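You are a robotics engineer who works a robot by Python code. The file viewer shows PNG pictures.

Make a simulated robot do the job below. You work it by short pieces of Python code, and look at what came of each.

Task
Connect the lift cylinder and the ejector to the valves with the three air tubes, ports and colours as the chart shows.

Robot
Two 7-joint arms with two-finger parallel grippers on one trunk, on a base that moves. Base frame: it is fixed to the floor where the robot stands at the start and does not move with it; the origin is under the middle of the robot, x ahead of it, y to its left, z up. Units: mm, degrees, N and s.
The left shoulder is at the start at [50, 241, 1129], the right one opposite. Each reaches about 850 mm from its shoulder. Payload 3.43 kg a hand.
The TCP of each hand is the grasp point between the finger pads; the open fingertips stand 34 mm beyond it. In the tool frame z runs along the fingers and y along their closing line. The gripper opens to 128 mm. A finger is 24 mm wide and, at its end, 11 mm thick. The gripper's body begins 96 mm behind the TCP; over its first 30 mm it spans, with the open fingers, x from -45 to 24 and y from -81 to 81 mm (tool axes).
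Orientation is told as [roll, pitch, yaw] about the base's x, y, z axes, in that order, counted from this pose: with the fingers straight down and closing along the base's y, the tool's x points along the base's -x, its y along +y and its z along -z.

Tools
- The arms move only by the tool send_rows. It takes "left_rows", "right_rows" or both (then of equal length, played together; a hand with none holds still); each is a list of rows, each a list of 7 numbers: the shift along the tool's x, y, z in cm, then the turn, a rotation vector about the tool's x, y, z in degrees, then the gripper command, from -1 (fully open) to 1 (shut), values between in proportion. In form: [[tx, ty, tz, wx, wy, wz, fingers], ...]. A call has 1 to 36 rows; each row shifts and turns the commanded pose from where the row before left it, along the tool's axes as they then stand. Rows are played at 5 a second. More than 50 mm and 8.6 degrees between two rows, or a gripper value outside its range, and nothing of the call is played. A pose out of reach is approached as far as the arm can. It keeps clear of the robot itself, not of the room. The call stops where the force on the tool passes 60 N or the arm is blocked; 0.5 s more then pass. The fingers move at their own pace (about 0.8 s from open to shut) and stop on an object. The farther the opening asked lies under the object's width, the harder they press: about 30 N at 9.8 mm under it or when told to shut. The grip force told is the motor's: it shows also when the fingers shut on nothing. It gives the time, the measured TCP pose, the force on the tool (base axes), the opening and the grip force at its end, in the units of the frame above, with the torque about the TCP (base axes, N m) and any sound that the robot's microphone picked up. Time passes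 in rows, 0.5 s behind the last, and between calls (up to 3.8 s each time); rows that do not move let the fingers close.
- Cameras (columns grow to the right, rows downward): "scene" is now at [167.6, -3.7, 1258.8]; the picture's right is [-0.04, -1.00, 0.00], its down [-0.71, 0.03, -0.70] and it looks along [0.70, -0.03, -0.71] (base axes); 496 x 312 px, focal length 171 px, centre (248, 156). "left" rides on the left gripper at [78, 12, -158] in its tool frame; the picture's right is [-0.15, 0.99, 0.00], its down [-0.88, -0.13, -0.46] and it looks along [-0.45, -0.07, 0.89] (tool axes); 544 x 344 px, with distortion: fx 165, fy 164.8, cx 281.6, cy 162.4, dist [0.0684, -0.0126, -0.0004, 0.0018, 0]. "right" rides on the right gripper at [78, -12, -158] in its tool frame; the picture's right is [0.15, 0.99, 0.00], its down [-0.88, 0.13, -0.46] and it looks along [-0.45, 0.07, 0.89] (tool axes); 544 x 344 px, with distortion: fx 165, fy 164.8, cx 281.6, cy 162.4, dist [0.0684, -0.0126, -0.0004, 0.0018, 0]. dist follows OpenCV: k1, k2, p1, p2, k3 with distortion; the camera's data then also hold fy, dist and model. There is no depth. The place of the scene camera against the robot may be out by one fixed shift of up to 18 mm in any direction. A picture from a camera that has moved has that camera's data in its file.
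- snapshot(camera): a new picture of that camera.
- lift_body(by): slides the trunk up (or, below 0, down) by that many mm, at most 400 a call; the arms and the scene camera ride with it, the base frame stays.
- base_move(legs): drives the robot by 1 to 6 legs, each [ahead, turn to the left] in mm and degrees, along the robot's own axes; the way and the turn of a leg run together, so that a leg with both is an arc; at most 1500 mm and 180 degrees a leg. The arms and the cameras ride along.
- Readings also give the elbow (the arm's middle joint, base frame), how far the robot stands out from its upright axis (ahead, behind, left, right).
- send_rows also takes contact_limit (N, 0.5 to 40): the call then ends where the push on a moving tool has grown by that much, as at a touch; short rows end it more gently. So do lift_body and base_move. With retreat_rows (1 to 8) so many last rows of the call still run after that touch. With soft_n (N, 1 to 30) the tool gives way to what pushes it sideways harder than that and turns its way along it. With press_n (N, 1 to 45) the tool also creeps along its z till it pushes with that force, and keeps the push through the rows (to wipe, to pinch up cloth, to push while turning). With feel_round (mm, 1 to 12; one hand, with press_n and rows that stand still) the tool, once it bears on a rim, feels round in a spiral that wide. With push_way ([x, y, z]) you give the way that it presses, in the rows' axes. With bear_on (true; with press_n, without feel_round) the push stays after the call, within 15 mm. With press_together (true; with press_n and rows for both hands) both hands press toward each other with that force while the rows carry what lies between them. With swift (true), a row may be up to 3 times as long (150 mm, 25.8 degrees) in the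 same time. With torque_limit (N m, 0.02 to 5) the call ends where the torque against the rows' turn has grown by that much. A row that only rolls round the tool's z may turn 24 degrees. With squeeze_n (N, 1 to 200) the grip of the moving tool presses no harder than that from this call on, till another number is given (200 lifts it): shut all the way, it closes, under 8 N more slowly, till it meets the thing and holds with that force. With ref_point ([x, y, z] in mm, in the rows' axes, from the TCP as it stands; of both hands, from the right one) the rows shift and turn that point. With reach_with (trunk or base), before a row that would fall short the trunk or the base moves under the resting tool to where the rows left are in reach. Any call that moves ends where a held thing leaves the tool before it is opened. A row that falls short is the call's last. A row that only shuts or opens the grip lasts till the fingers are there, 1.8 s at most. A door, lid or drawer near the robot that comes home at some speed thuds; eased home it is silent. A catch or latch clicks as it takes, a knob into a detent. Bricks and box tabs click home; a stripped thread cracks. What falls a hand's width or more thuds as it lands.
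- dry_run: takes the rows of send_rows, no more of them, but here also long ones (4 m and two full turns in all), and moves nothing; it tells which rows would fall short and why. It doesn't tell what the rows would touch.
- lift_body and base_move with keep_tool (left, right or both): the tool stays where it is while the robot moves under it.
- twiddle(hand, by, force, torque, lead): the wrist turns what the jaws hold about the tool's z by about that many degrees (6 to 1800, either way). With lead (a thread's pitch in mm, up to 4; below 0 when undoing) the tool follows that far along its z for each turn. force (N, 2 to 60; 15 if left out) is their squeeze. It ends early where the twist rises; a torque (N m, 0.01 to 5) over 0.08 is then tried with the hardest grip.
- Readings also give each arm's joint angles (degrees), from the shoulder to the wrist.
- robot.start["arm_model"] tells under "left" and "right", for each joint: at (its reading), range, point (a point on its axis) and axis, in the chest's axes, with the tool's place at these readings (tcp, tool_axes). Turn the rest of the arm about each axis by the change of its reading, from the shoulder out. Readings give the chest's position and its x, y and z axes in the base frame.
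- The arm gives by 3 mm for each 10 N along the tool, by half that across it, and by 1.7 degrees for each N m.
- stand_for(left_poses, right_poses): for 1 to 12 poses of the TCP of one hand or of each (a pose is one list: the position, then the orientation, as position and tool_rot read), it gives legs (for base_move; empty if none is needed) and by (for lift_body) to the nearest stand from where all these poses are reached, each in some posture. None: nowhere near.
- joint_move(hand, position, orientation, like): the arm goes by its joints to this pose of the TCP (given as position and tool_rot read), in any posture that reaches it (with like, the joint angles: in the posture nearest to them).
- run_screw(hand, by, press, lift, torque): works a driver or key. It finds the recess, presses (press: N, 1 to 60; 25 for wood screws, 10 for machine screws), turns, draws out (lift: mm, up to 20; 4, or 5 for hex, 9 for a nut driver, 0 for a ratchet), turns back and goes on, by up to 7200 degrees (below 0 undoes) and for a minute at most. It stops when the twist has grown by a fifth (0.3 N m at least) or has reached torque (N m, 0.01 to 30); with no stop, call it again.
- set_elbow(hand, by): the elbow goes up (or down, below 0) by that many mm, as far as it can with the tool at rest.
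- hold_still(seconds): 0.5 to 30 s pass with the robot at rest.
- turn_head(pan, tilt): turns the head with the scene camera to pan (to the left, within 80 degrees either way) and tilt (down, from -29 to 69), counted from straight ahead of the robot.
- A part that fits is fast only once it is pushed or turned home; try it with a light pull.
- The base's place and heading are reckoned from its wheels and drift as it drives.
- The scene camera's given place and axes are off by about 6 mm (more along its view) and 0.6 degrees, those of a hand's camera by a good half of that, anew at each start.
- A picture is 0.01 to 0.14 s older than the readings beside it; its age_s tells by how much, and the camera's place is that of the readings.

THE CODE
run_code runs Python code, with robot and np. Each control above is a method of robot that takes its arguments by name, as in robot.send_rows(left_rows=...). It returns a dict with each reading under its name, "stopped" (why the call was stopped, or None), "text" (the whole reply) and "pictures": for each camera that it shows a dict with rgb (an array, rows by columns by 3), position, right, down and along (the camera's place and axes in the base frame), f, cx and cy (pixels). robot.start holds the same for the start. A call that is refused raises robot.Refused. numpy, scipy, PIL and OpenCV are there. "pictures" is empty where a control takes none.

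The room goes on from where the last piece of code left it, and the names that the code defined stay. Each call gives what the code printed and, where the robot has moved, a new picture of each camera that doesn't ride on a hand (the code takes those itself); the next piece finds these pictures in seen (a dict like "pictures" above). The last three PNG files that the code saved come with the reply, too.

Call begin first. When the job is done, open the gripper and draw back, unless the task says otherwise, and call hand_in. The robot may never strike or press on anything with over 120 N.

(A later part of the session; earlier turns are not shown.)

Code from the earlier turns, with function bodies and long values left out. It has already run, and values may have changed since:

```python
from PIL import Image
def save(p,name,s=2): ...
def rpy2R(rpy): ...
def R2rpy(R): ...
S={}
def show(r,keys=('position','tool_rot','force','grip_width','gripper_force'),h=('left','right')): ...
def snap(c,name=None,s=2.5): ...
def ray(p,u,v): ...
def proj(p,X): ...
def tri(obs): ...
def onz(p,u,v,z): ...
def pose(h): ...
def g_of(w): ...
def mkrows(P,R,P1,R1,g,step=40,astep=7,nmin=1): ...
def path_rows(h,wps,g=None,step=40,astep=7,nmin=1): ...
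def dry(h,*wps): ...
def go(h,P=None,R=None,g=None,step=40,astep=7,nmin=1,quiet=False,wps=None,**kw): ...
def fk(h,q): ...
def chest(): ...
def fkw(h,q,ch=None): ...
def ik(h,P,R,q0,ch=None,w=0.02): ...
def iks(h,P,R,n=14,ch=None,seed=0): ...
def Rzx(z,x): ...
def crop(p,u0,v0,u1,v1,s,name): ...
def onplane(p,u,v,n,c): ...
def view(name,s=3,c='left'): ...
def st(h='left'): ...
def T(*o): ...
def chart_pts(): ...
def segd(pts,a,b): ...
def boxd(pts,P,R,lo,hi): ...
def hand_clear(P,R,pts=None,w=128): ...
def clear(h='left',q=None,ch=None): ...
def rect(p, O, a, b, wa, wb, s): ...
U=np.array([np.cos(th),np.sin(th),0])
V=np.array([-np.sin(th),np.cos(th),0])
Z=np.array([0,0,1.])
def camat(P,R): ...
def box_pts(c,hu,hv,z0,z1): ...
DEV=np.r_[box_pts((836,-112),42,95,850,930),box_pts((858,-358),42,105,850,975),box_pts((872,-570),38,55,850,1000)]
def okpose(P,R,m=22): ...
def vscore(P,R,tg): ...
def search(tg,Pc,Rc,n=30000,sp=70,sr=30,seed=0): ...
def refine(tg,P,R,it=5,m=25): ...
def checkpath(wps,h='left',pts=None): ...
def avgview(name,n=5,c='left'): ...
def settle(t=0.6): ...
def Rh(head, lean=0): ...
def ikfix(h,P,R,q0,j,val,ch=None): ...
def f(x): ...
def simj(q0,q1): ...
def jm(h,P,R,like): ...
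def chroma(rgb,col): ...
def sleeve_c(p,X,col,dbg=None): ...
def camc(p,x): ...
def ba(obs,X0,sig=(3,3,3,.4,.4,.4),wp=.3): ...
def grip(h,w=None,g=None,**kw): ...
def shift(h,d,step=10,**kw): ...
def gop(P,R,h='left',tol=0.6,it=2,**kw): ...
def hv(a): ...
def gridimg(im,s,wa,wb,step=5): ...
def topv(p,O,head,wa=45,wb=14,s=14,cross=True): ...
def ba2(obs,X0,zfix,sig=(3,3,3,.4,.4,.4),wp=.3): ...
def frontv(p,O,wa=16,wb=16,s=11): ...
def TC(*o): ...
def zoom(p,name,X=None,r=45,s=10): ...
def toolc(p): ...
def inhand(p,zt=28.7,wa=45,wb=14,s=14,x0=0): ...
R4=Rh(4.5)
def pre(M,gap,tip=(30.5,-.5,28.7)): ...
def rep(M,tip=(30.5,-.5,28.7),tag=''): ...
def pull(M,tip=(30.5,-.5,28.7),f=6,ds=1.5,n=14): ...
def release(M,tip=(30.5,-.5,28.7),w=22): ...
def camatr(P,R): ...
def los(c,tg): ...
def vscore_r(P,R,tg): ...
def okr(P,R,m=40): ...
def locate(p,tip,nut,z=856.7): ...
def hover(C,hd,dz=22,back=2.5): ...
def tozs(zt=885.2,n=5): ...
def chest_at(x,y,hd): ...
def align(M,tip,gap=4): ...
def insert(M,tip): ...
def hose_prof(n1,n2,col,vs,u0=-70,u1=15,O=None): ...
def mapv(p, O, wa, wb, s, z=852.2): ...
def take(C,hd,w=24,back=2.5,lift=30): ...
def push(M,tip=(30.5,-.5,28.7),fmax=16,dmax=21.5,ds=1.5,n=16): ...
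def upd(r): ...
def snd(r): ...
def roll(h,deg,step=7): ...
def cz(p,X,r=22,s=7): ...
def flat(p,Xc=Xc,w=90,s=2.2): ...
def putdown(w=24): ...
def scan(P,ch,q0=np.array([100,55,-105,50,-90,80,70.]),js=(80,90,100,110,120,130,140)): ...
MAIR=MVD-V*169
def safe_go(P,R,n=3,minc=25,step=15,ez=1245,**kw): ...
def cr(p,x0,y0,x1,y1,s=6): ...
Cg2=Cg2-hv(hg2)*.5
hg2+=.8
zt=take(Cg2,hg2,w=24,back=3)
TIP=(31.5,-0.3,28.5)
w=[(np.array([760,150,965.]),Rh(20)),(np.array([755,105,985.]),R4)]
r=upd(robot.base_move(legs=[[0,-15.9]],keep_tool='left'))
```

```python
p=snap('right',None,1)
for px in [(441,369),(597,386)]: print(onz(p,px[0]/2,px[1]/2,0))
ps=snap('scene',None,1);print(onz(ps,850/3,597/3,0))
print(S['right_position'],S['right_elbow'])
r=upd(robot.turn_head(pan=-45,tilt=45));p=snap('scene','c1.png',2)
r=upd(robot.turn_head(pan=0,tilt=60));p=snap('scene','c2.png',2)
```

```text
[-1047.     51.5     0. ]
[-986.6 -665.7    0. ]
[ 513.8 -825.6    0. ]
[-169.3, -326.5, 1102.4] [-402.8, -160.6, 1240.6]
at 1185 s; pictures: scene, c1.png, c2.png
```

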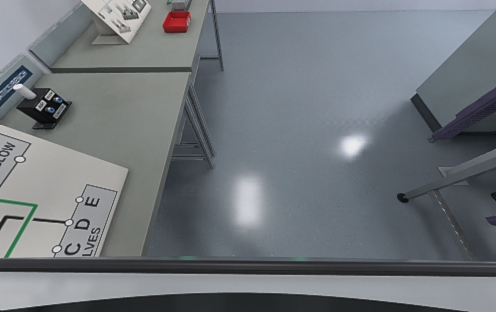

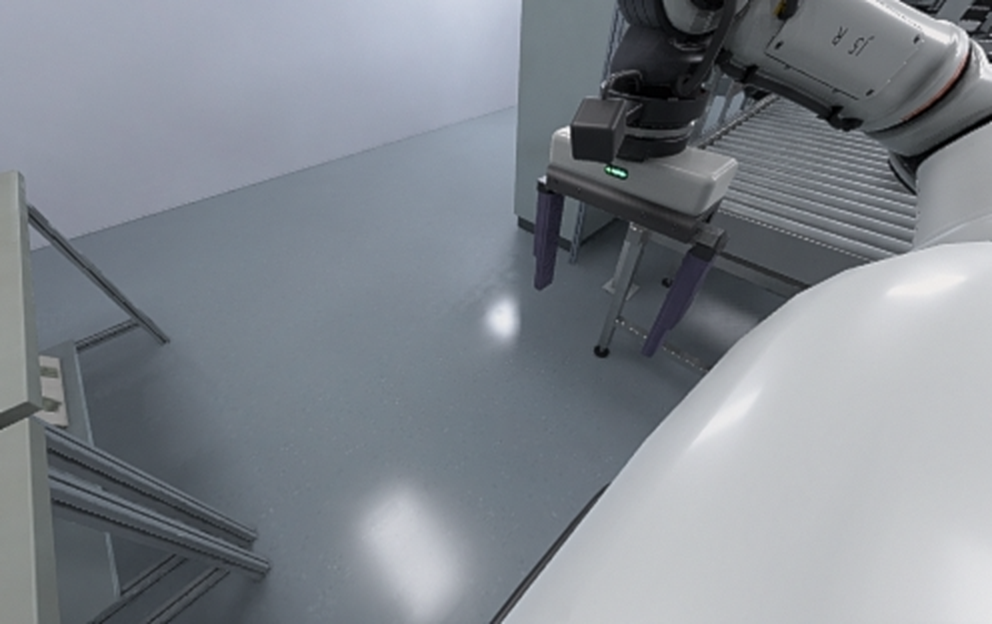

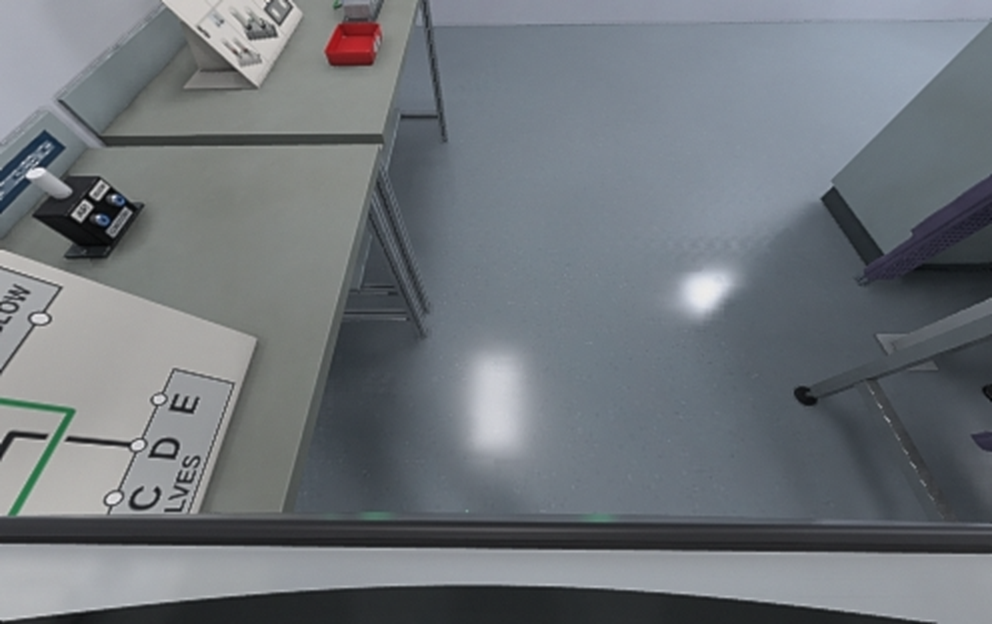

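```python
shift('left',U*4,step=2)
r=upd(robot.base_move(legs=[[85,0]],contact_limit=8));print(r['stopped'],S['robot x, y, heading']);show(S,h='left');print(clear());p=view('c2')
if not r['stopped']:
    r=upd(robot.base_move(legs=[[85,0]],contact_limit=8));print(r['stopped'],S['robot x, y, heading']);show(S,h='left');print(clear())
st();p=view('c1')
```

```text
None [148.0, -129.6, -85.9]
left position=[766.0, -178.3, 988.2] tool_rot=[0.2, -0.2, -175.6] force=[0.9, 0.5, -0.2] grip_width=11.4 gripper_force=30.2
{'fing': 70, 'body': 55, 'cam': 137, 'wrist': 60, 'fore': 89, 'upper': 134}
None [152.6, -215.0, -86.0]
left position=[771.5, -262.7, 990.2] tool_rot=[0.1, -0.1, -175.7] force=[0.3, -0.4, -0.1] grip_width=11.4 gripper_force=30.1
{'fing': 70, 'body': 55, 'cam': 136, 'wrist': 59, 'fore': 88, 'upper': 135}
q [63.0, 138.4, -86.5, 111.5, -75.9, 69.1, 61.2] elbow [600.1, -34.9, 1326.6] chest z 1226.7
at 1190 s; pictures: scene, c2.png, c1.png
```

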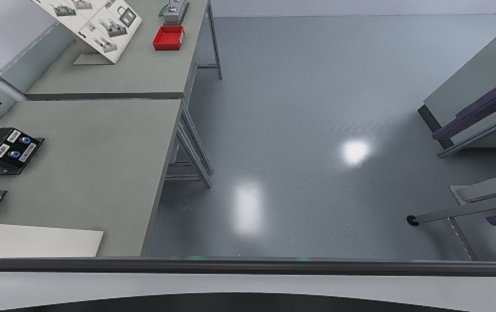

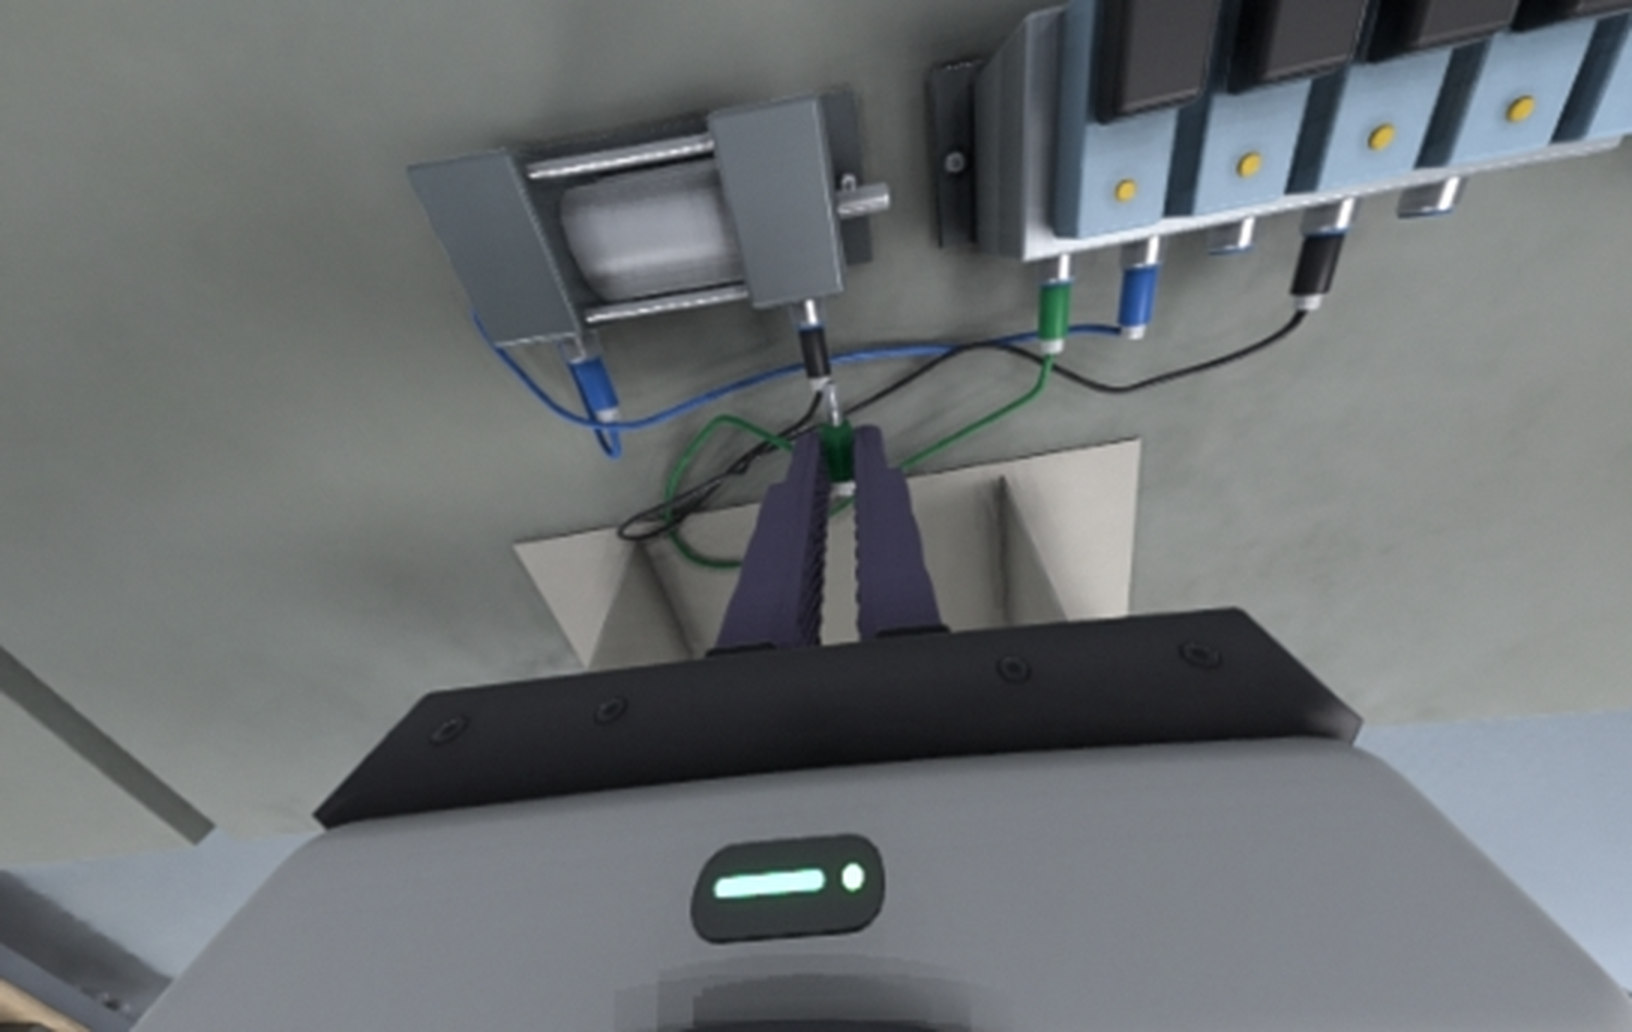

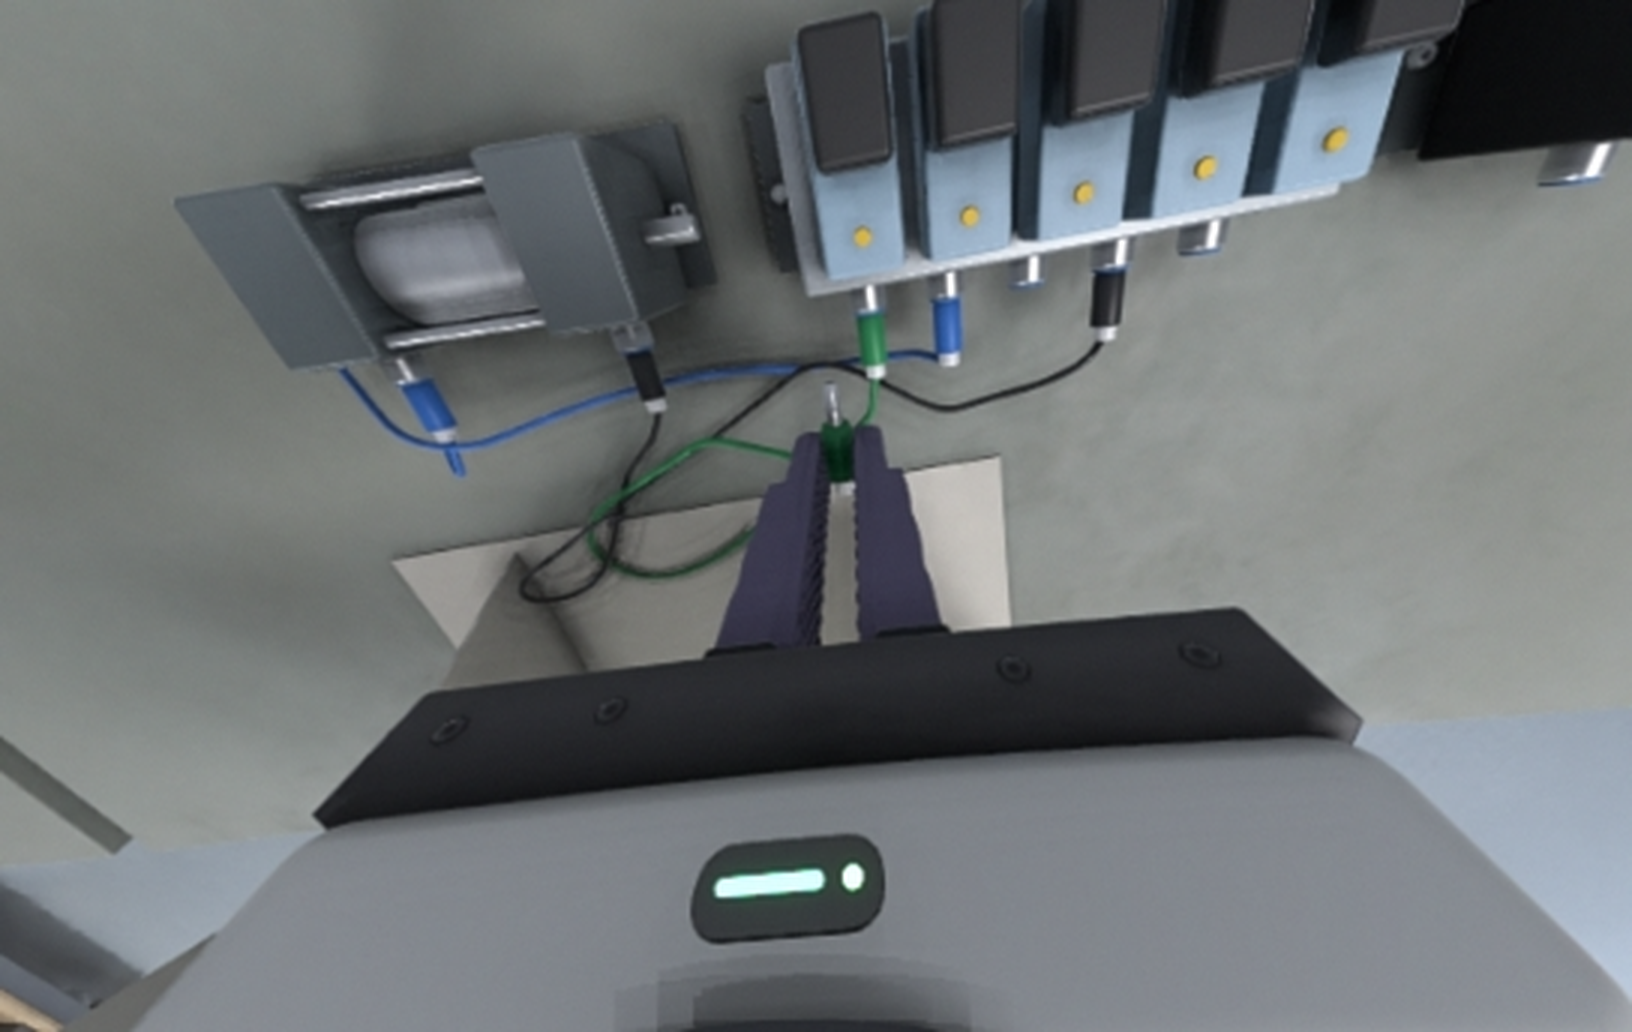

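```python
ok=safe_go([775,-330,990.],R4,n=3,step=6,contact_limit=4);show(S,h='left');p=view('c2')
if ok: ok=safe_go([781,-400,990.],R4,n=3,step=6,contact_limit=4);show(S,h='left')
st();p=view('c1')
```

```text
[772.7, -281.4, 990.1] {'fing': 69, 'body': 54, 'cam': 134, 'wrist': 57, 'fore': 89, 'upper': 132} elb 1325.7
[773.8, -309.5, 989.9] {'fing': 67, 'body': 51, 'cam': 132, 'wrist': 55, 'fore': 88, 'upper': 126} elb 1324.2
[775.2, -331.3, 990.2] {'fing': 66, 'body': 51, 'cam': 131, 'wrist': 54, 'fore': 87, 'upper': 118} elb 1319.2
left position=[775.2, -331.3, 990.2] tool_rot=[0.1, 0.1, -175.5] force=[-0.3, 0.0, -0.5] grip_width=11.4 gripper_force=30.6
[775.6, -353.4, 990.4] {'fing': 67, 'body': 52, 'cam': 131, 'wrist': 54, 'fore': 88, 'upper': 113} elb 1318.5
[779.9, -377.9, 988.7] {'fing': 71, 'body': 55, 'cam': 132, 'wrist': 55, 'fore': 87, 'upper': 105} elb 1305.8
[780.4, -398.5, 989.7] {'fing': 80, 'body': 56, 'cam': 134, 'wrist': 61, 'fore': 88, 'upper': 99} elb 1298.5
left position=[780.4, -398.5, 989.7] tool_rot=[0.0, 0.1, -175.5] force=[0.2, 0.1, 0.2] grip_width=11.4 gripper_force=30.2
q [56.7, 116.2, -72.1, 102.1, -78.6, 75.0, 77.1] elbow [675.0, -128.3, 1298.5] chest z 1228.5
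at 1198 s; pictures: scene, c2.png, c1.png
```

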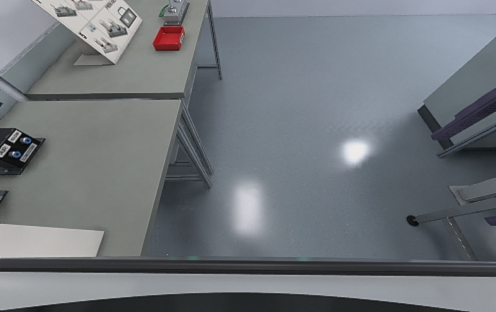

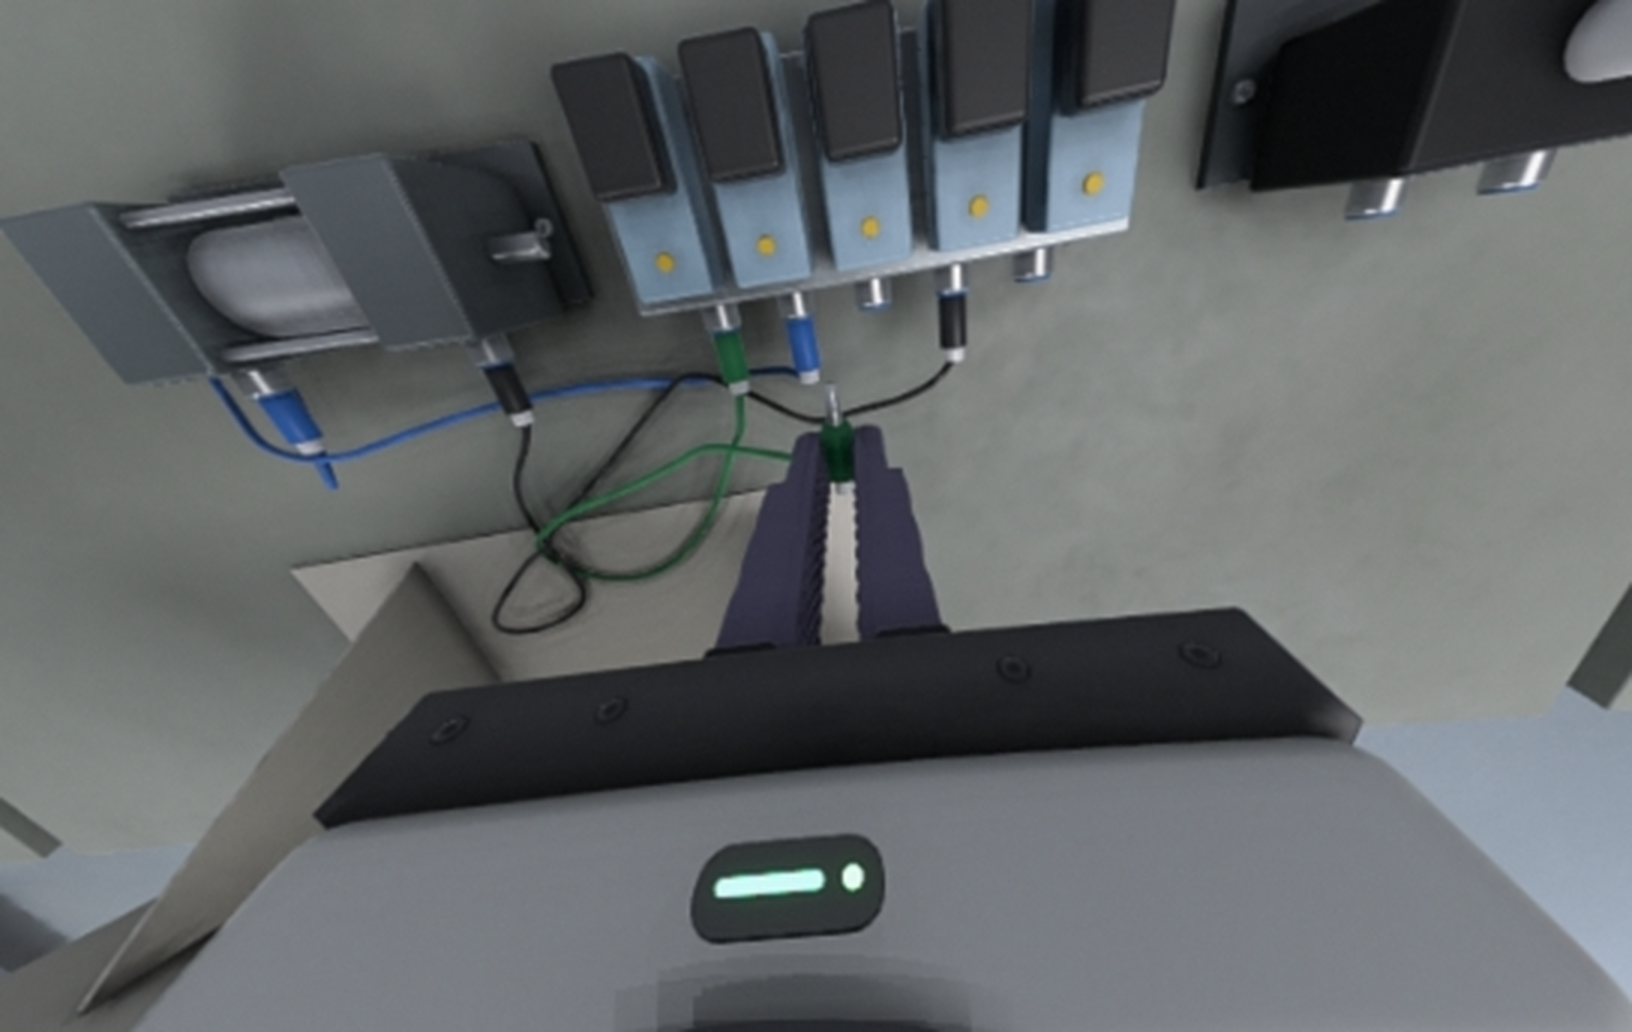

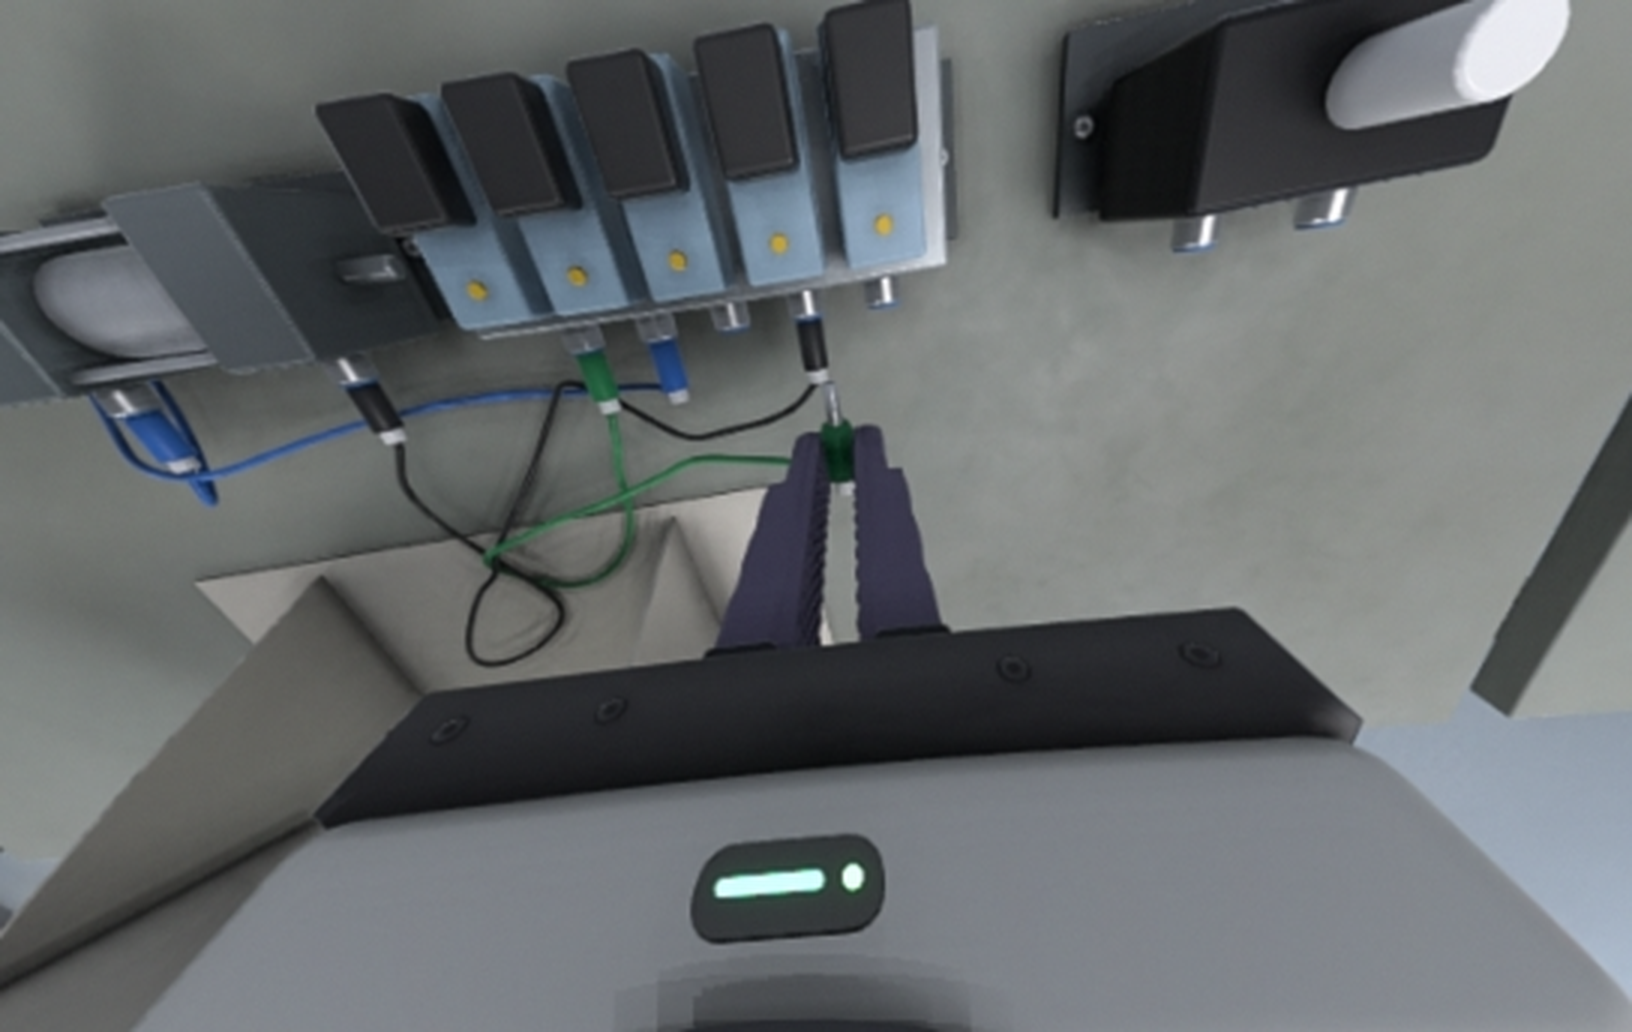

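```python
r=upd(robot.base_move(legs=[[80,0]],contact_limit=4));print(r['stopped'],S['robot x, y, heading']);show(S,h='left');print(clear());p=view('c2')
if not r['stopped']:
    r=upd(robot.base_move(legs=[[76,0]],contact_limit=4));print(r['stopped'],S['robot x, y, heading']);show(S,h='left');print(clear())
settle(.8);show(S,h='left');st();p=view('c1')
```

```text
None [163.4, -294.5, -85.8]
left position=[786.4, -481.6, 990.0] tool_rot=[0.0, 0.1, -175.5] force=[-0.2, -0.6, -0.6] grip_width=11.4 gripper_force=30.0
{'fing': 104, 'body': 66, 'cam': 169, 'wrist': 108, 'fore': 92, 'upper': 100}
None [160.1, -369.9, -86.0]
left position=[791.3, -556.9, 990.0] tool_rot=[0.1, 0.1, -175.4] force=[-0.3, 0.6, -0.2] grip_width=11.4 gripper_force=30.3
{'fing': 150, 'body': 125, 'cam': 224, 'wrist': 171, 'fore': 100, 'upper': 100}
left position=[791.3, -557.4, 989.9] tool_rot=[0.1, 0.1, -175.5] force=[0.1, 0.2, -0.4] grip_width=11.4 gripper_force=30.0
q [56.7, 116.2, -72.1, 102.1, -78.6, 74.9, 77.1] elbow [685.1, -286.7, 1299.1] chest z 1228.8
at 1203 s; pictures: scene, c2.png, c1.png
```

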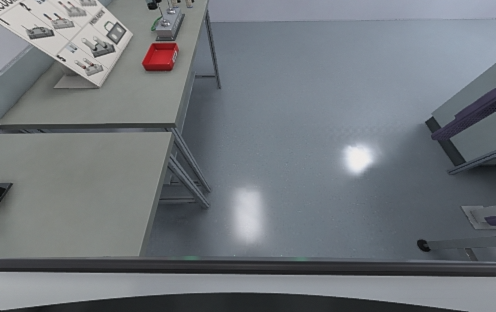

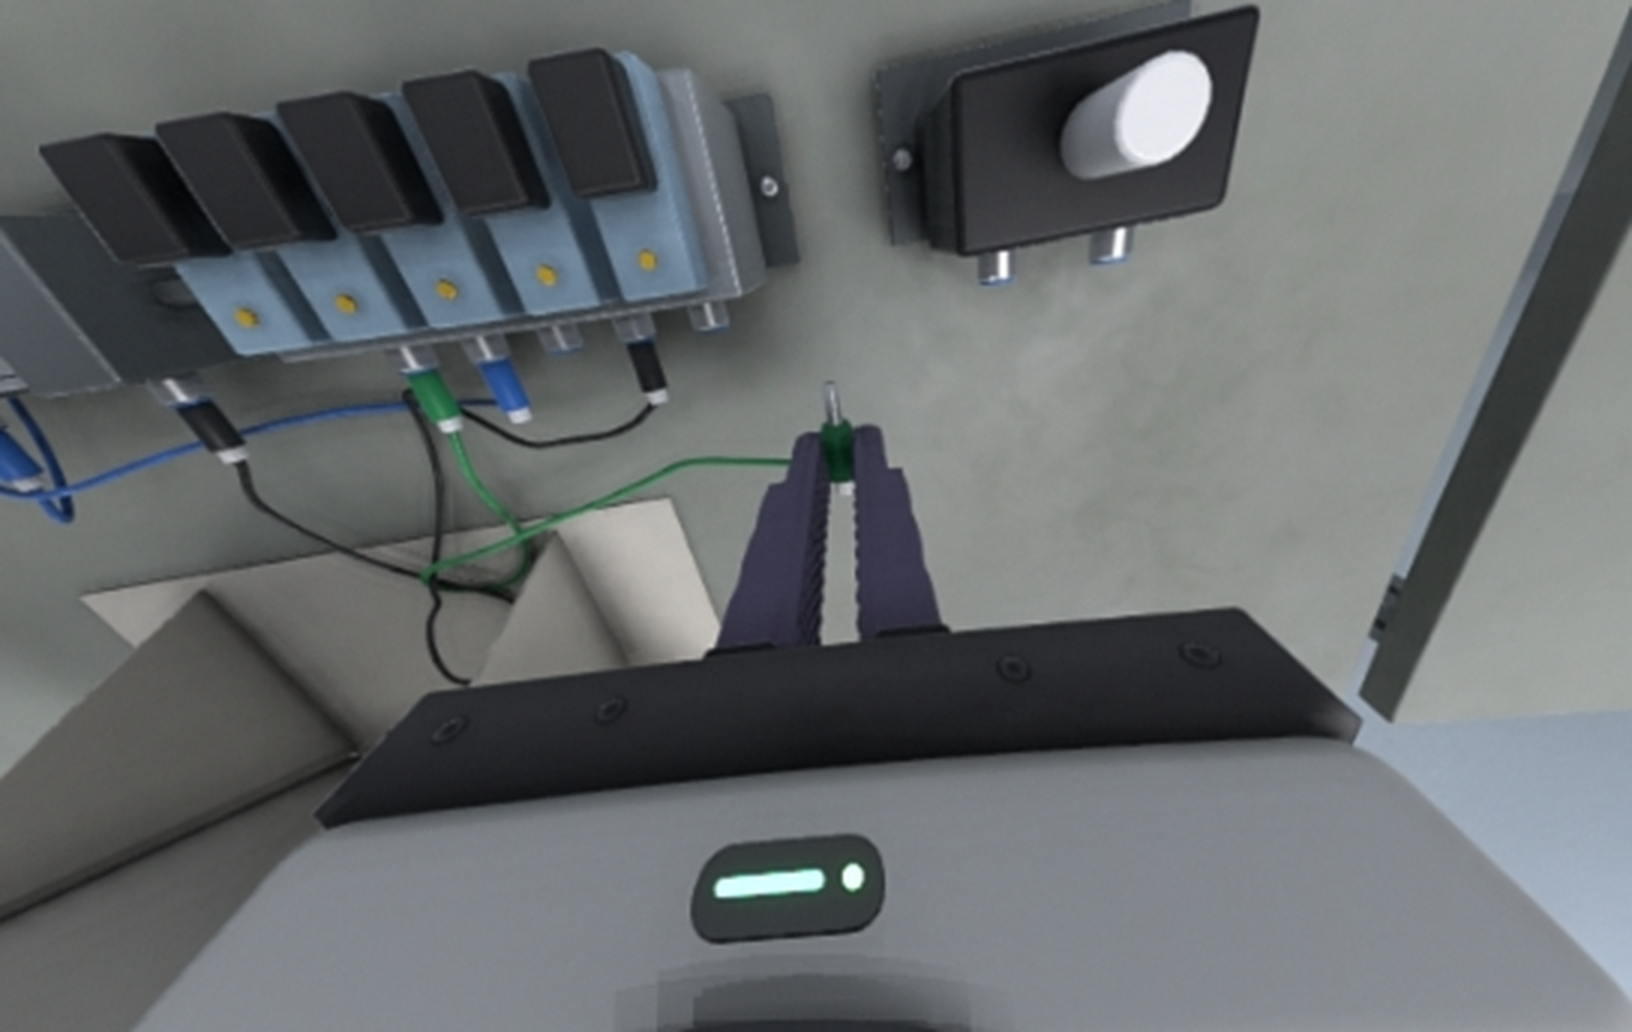

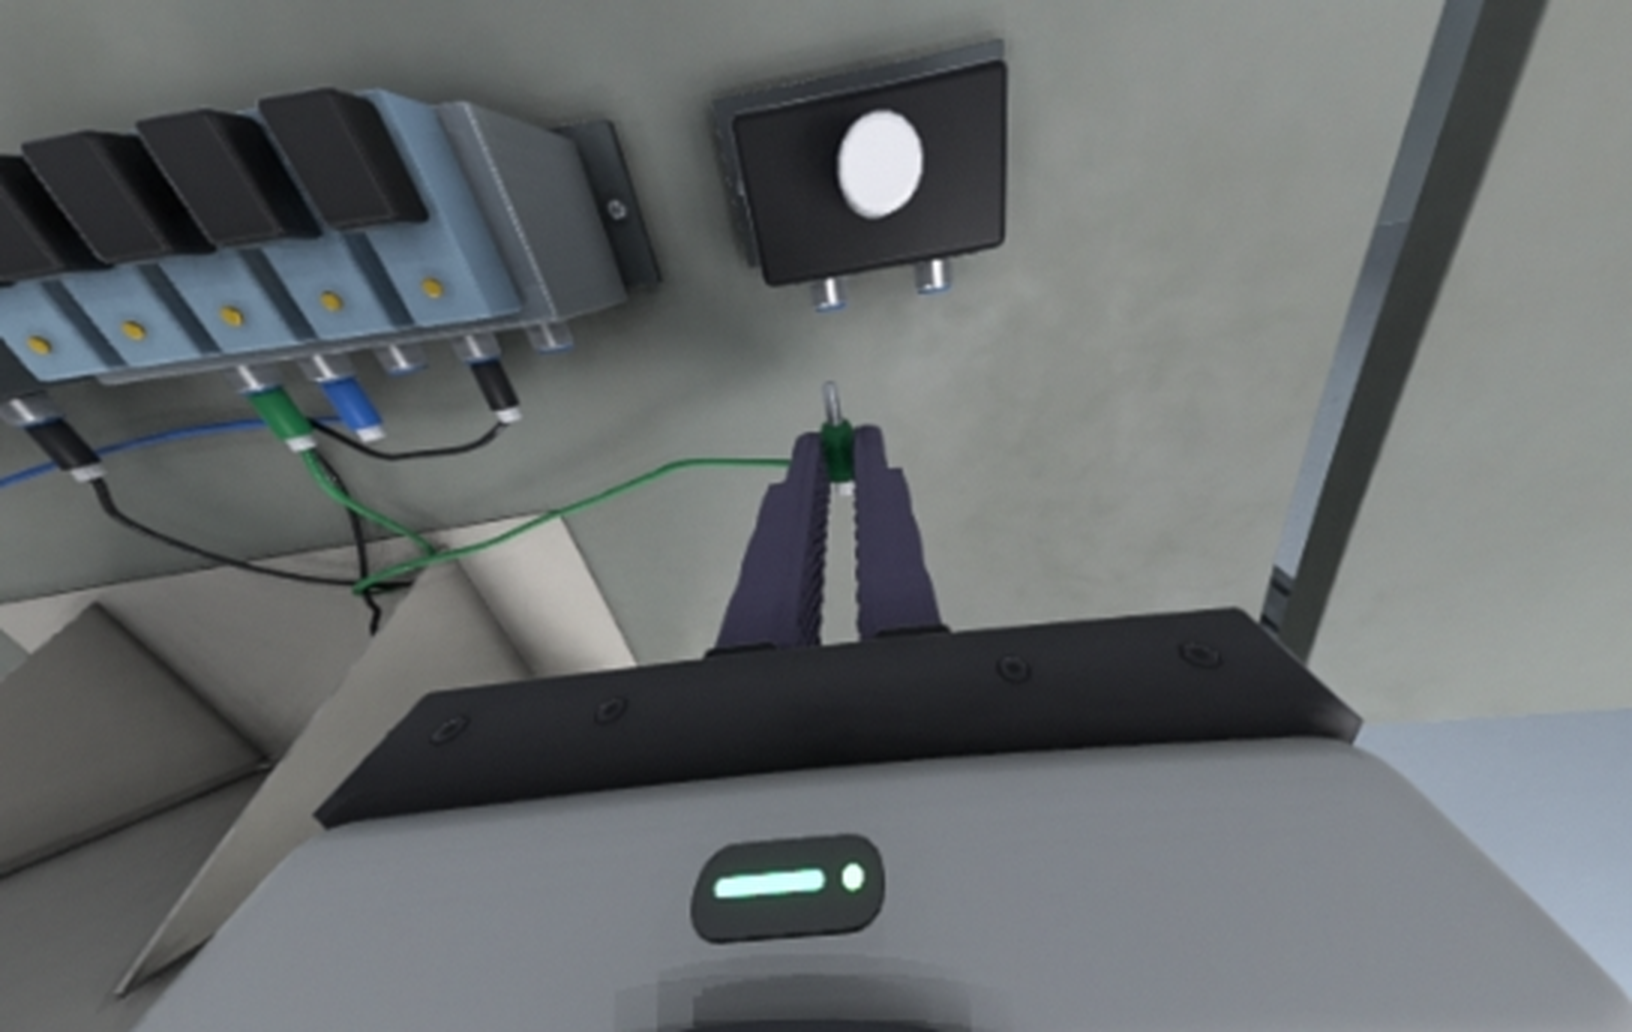

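```python
p=avgview('t',3);a=topv(p,MAIR,4.5,wa=45,wb=20,s=14)
ok=safe_go(pre(MAIR,17,TIP)+[0,0,12],R4,n=3,step=6,contact_limit=4);settle(1);st();show(S,h='left')
p=avgview('t',4);Image.fromarray(np.vstack([topv(p,MAIR,4.5,wa=45,wb=20,s=14),inhand(p,TIP[2])])).save('c1.png');save(p,'c2.png',3)
```

```text
[791.3, -557.8, 973.8] {'fing': 157, 'body': 126, 'cam': 226, 'wrist': 171, 'fore': 95, 'upper': 98} elb 1299.5
[790.7, -559.0, 956.4] {'fing': 162, 'body': 127, 'cam': 226, 'wrist': 172, 'fore': 89, 'upper': 96} elb 1294.8
[793.0, -560.2, 940.8] {'fing': 169, 'body': 129, 'cam': 227, 'wrist': 173, 'fore': 84, 'upper': 94} elb 1289.8
q [54.5, 113.2, -78.3, 101.2, -80.4, 66.6, 77.8] elbow [693.4, -297.6, 1295.7] chest z 1228.8
left position=[792.8, -560.1, 941.1] tool_rot=[0.1, 0.1, -175.4] force=[0.7, 1.1, 0.0] grip_width=11.4 gripper_force=30.4
at 1208 s; pictures: scene, c1.png, c2.png
```

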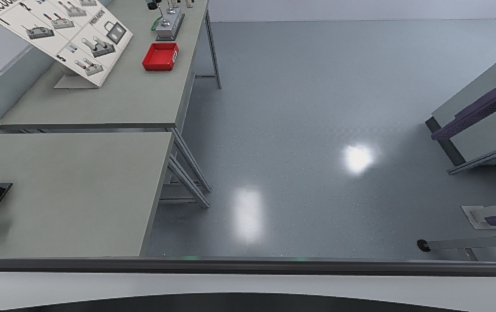

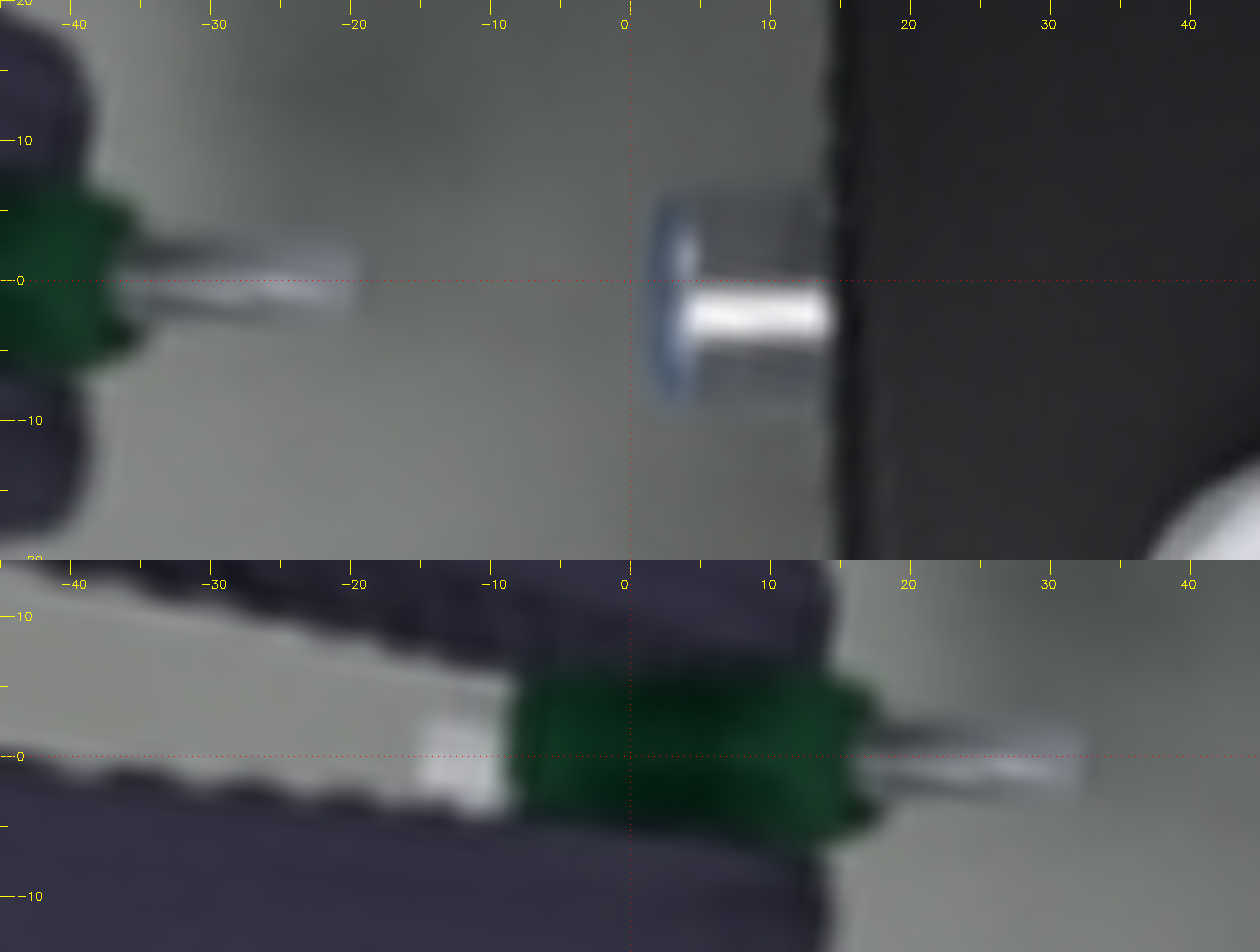

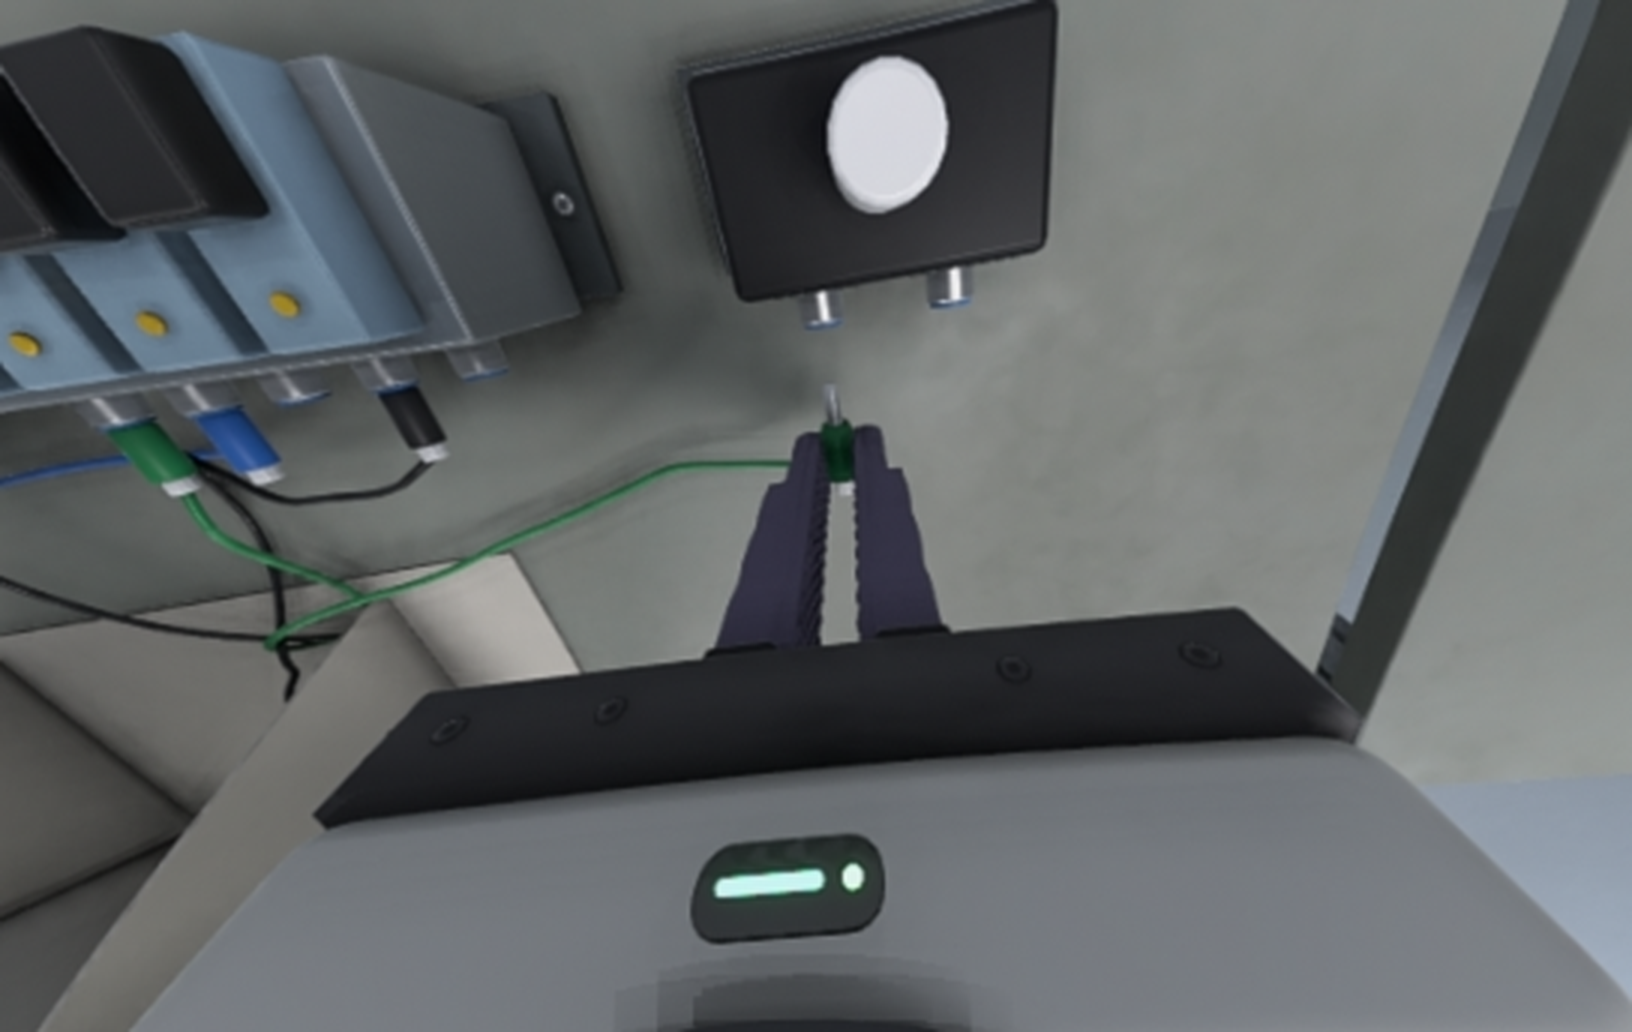

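```python
MAIR=MAIR+U*2.0-V*1.3
align(MAIR,TIP);st();print(hand_clear(pre(MAIR,-19,TIP),R4,DEV))
```

```text
left position=[806.0, -558.2, 928.4] tool_rot=[0.1, 0.1, -175.6] force=[-0.3, 0.0, -0.1] grip_width=11.4 gripper_force=29.9
{'fing': 182, 'body': 138, 'cam': 235, 'wrist': 179, 'fore': 81, 'upper': 89}
 depth -4.5 v 1.4 z -0.7 F(u,v,z) -0.5 0.3 0.6 T [0.0, 0.0, 0.01] w 11.4
q [53.9, 111.5, -79.9, 97.4, -79.8, 64.9, 75.2] elbow [695.5, -308.0, 1289.8] chest z 1228.8
{'fing': 0, 'body': 25, 'cam': 69, 'wrist': 42}
at 1213 s; pictures: scene, c1.png
```

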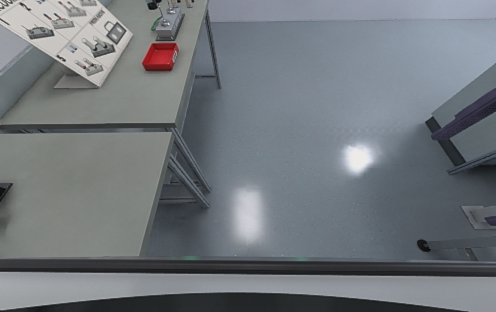

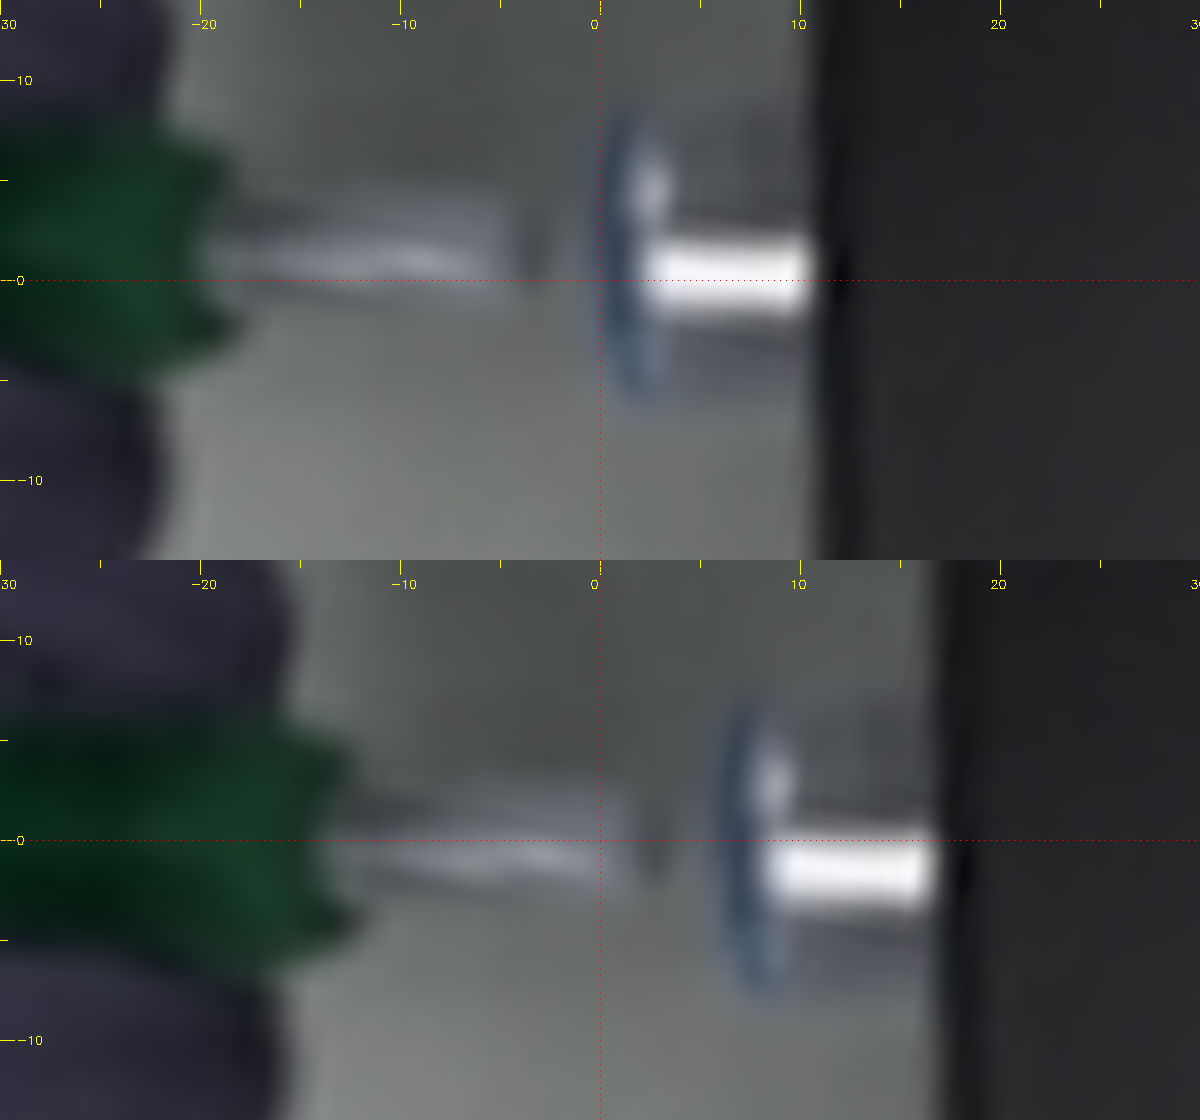

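```python
MAIR=MAIR+V*1.1+U*.5
shift('left',V*.3+U*1.2+Z*.4,step=.7)
insert(MAIR,TIP);print(clear())
```

```text
None
 depth 5.9 v 0.1 z 0.2 F(u,v,z) -4.7 -0.7 -1.1 T [-0.04, 0.13, -0.04] w 11.4
 depth 5.9 v 0.1 z 0.2 F(u,v,z) -4.7 -1.7 -1.2 T [-0.02, 0.17, -0.06] w 11.4
 depth 8.0 v 0.1 z -0.7 F(u,v,z) -3.0 -0.5 -2.5 T [-0.01, 0.19, 0.0] w 11.4
 depth 10.1 v -0.2 z -1.0 F(u,v,z) -3.4 -0.9 -2.8 T [-0.06, 0.21, -0.01] w 11.4
 depth 10.6 v -0.3 z -1.0 F(u,v,z) -5.9 0.5 -0.4 T [0.01, 0.14, 0.04] w 11.4
 depth 11.1 v 0.0 z 0.1 F(u,v,z) -9.5 -1.3 0.1 T [-0.06, 0.25, -0.04] w 11.4
 depth 11.4 v -0.1 z -0.8 F(u,v,z) -10.9 -0.1 0.1 T [-0.03, 0.3, -0.02] w 11.4
 depth 11.6 v 0.0 z -0.9 F(u,v,z) -11.0 -0.3 1.8 T [-0.04, 0.24, -0.02] w 11.4
 depth 11.9 v 0.0 z 0.2 F(u,v,z) -13.4 -0.4 0.2 T [-0.02, 0.35, -0.02] w 11.4
>> heard: snap
 depth 16.2 v 0.7 z -0.3 F(u,v,z) -10.8 -1.2 0.1 T [-0.02, 0.26, 0.01] w 11.4
 depth 16.3 v 0.7 z -0.3 F(u,v,z) -11.2 -0.8 -0.2 T [-0.06, 0.26, 0.01] w 11.4
 depth 16.7 v 0.8 z -0.0 F(u,v,z) -15.0 -0.4 2.3 T [-0.02, 0.33, 0.03] w 11.4
 depth 17.3 v -0.1 z 0.4 F(u,v,z) -17.3 0.7 -0.9 T [-0.03, 0.37, 0.01] w 11.4
{'fing': 198, 'body': 153, 'cam': 253, 'wrist': 194, 'fore': 84, 'upper': 86}
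at 1234 s; pictures: scene, c1.png
```

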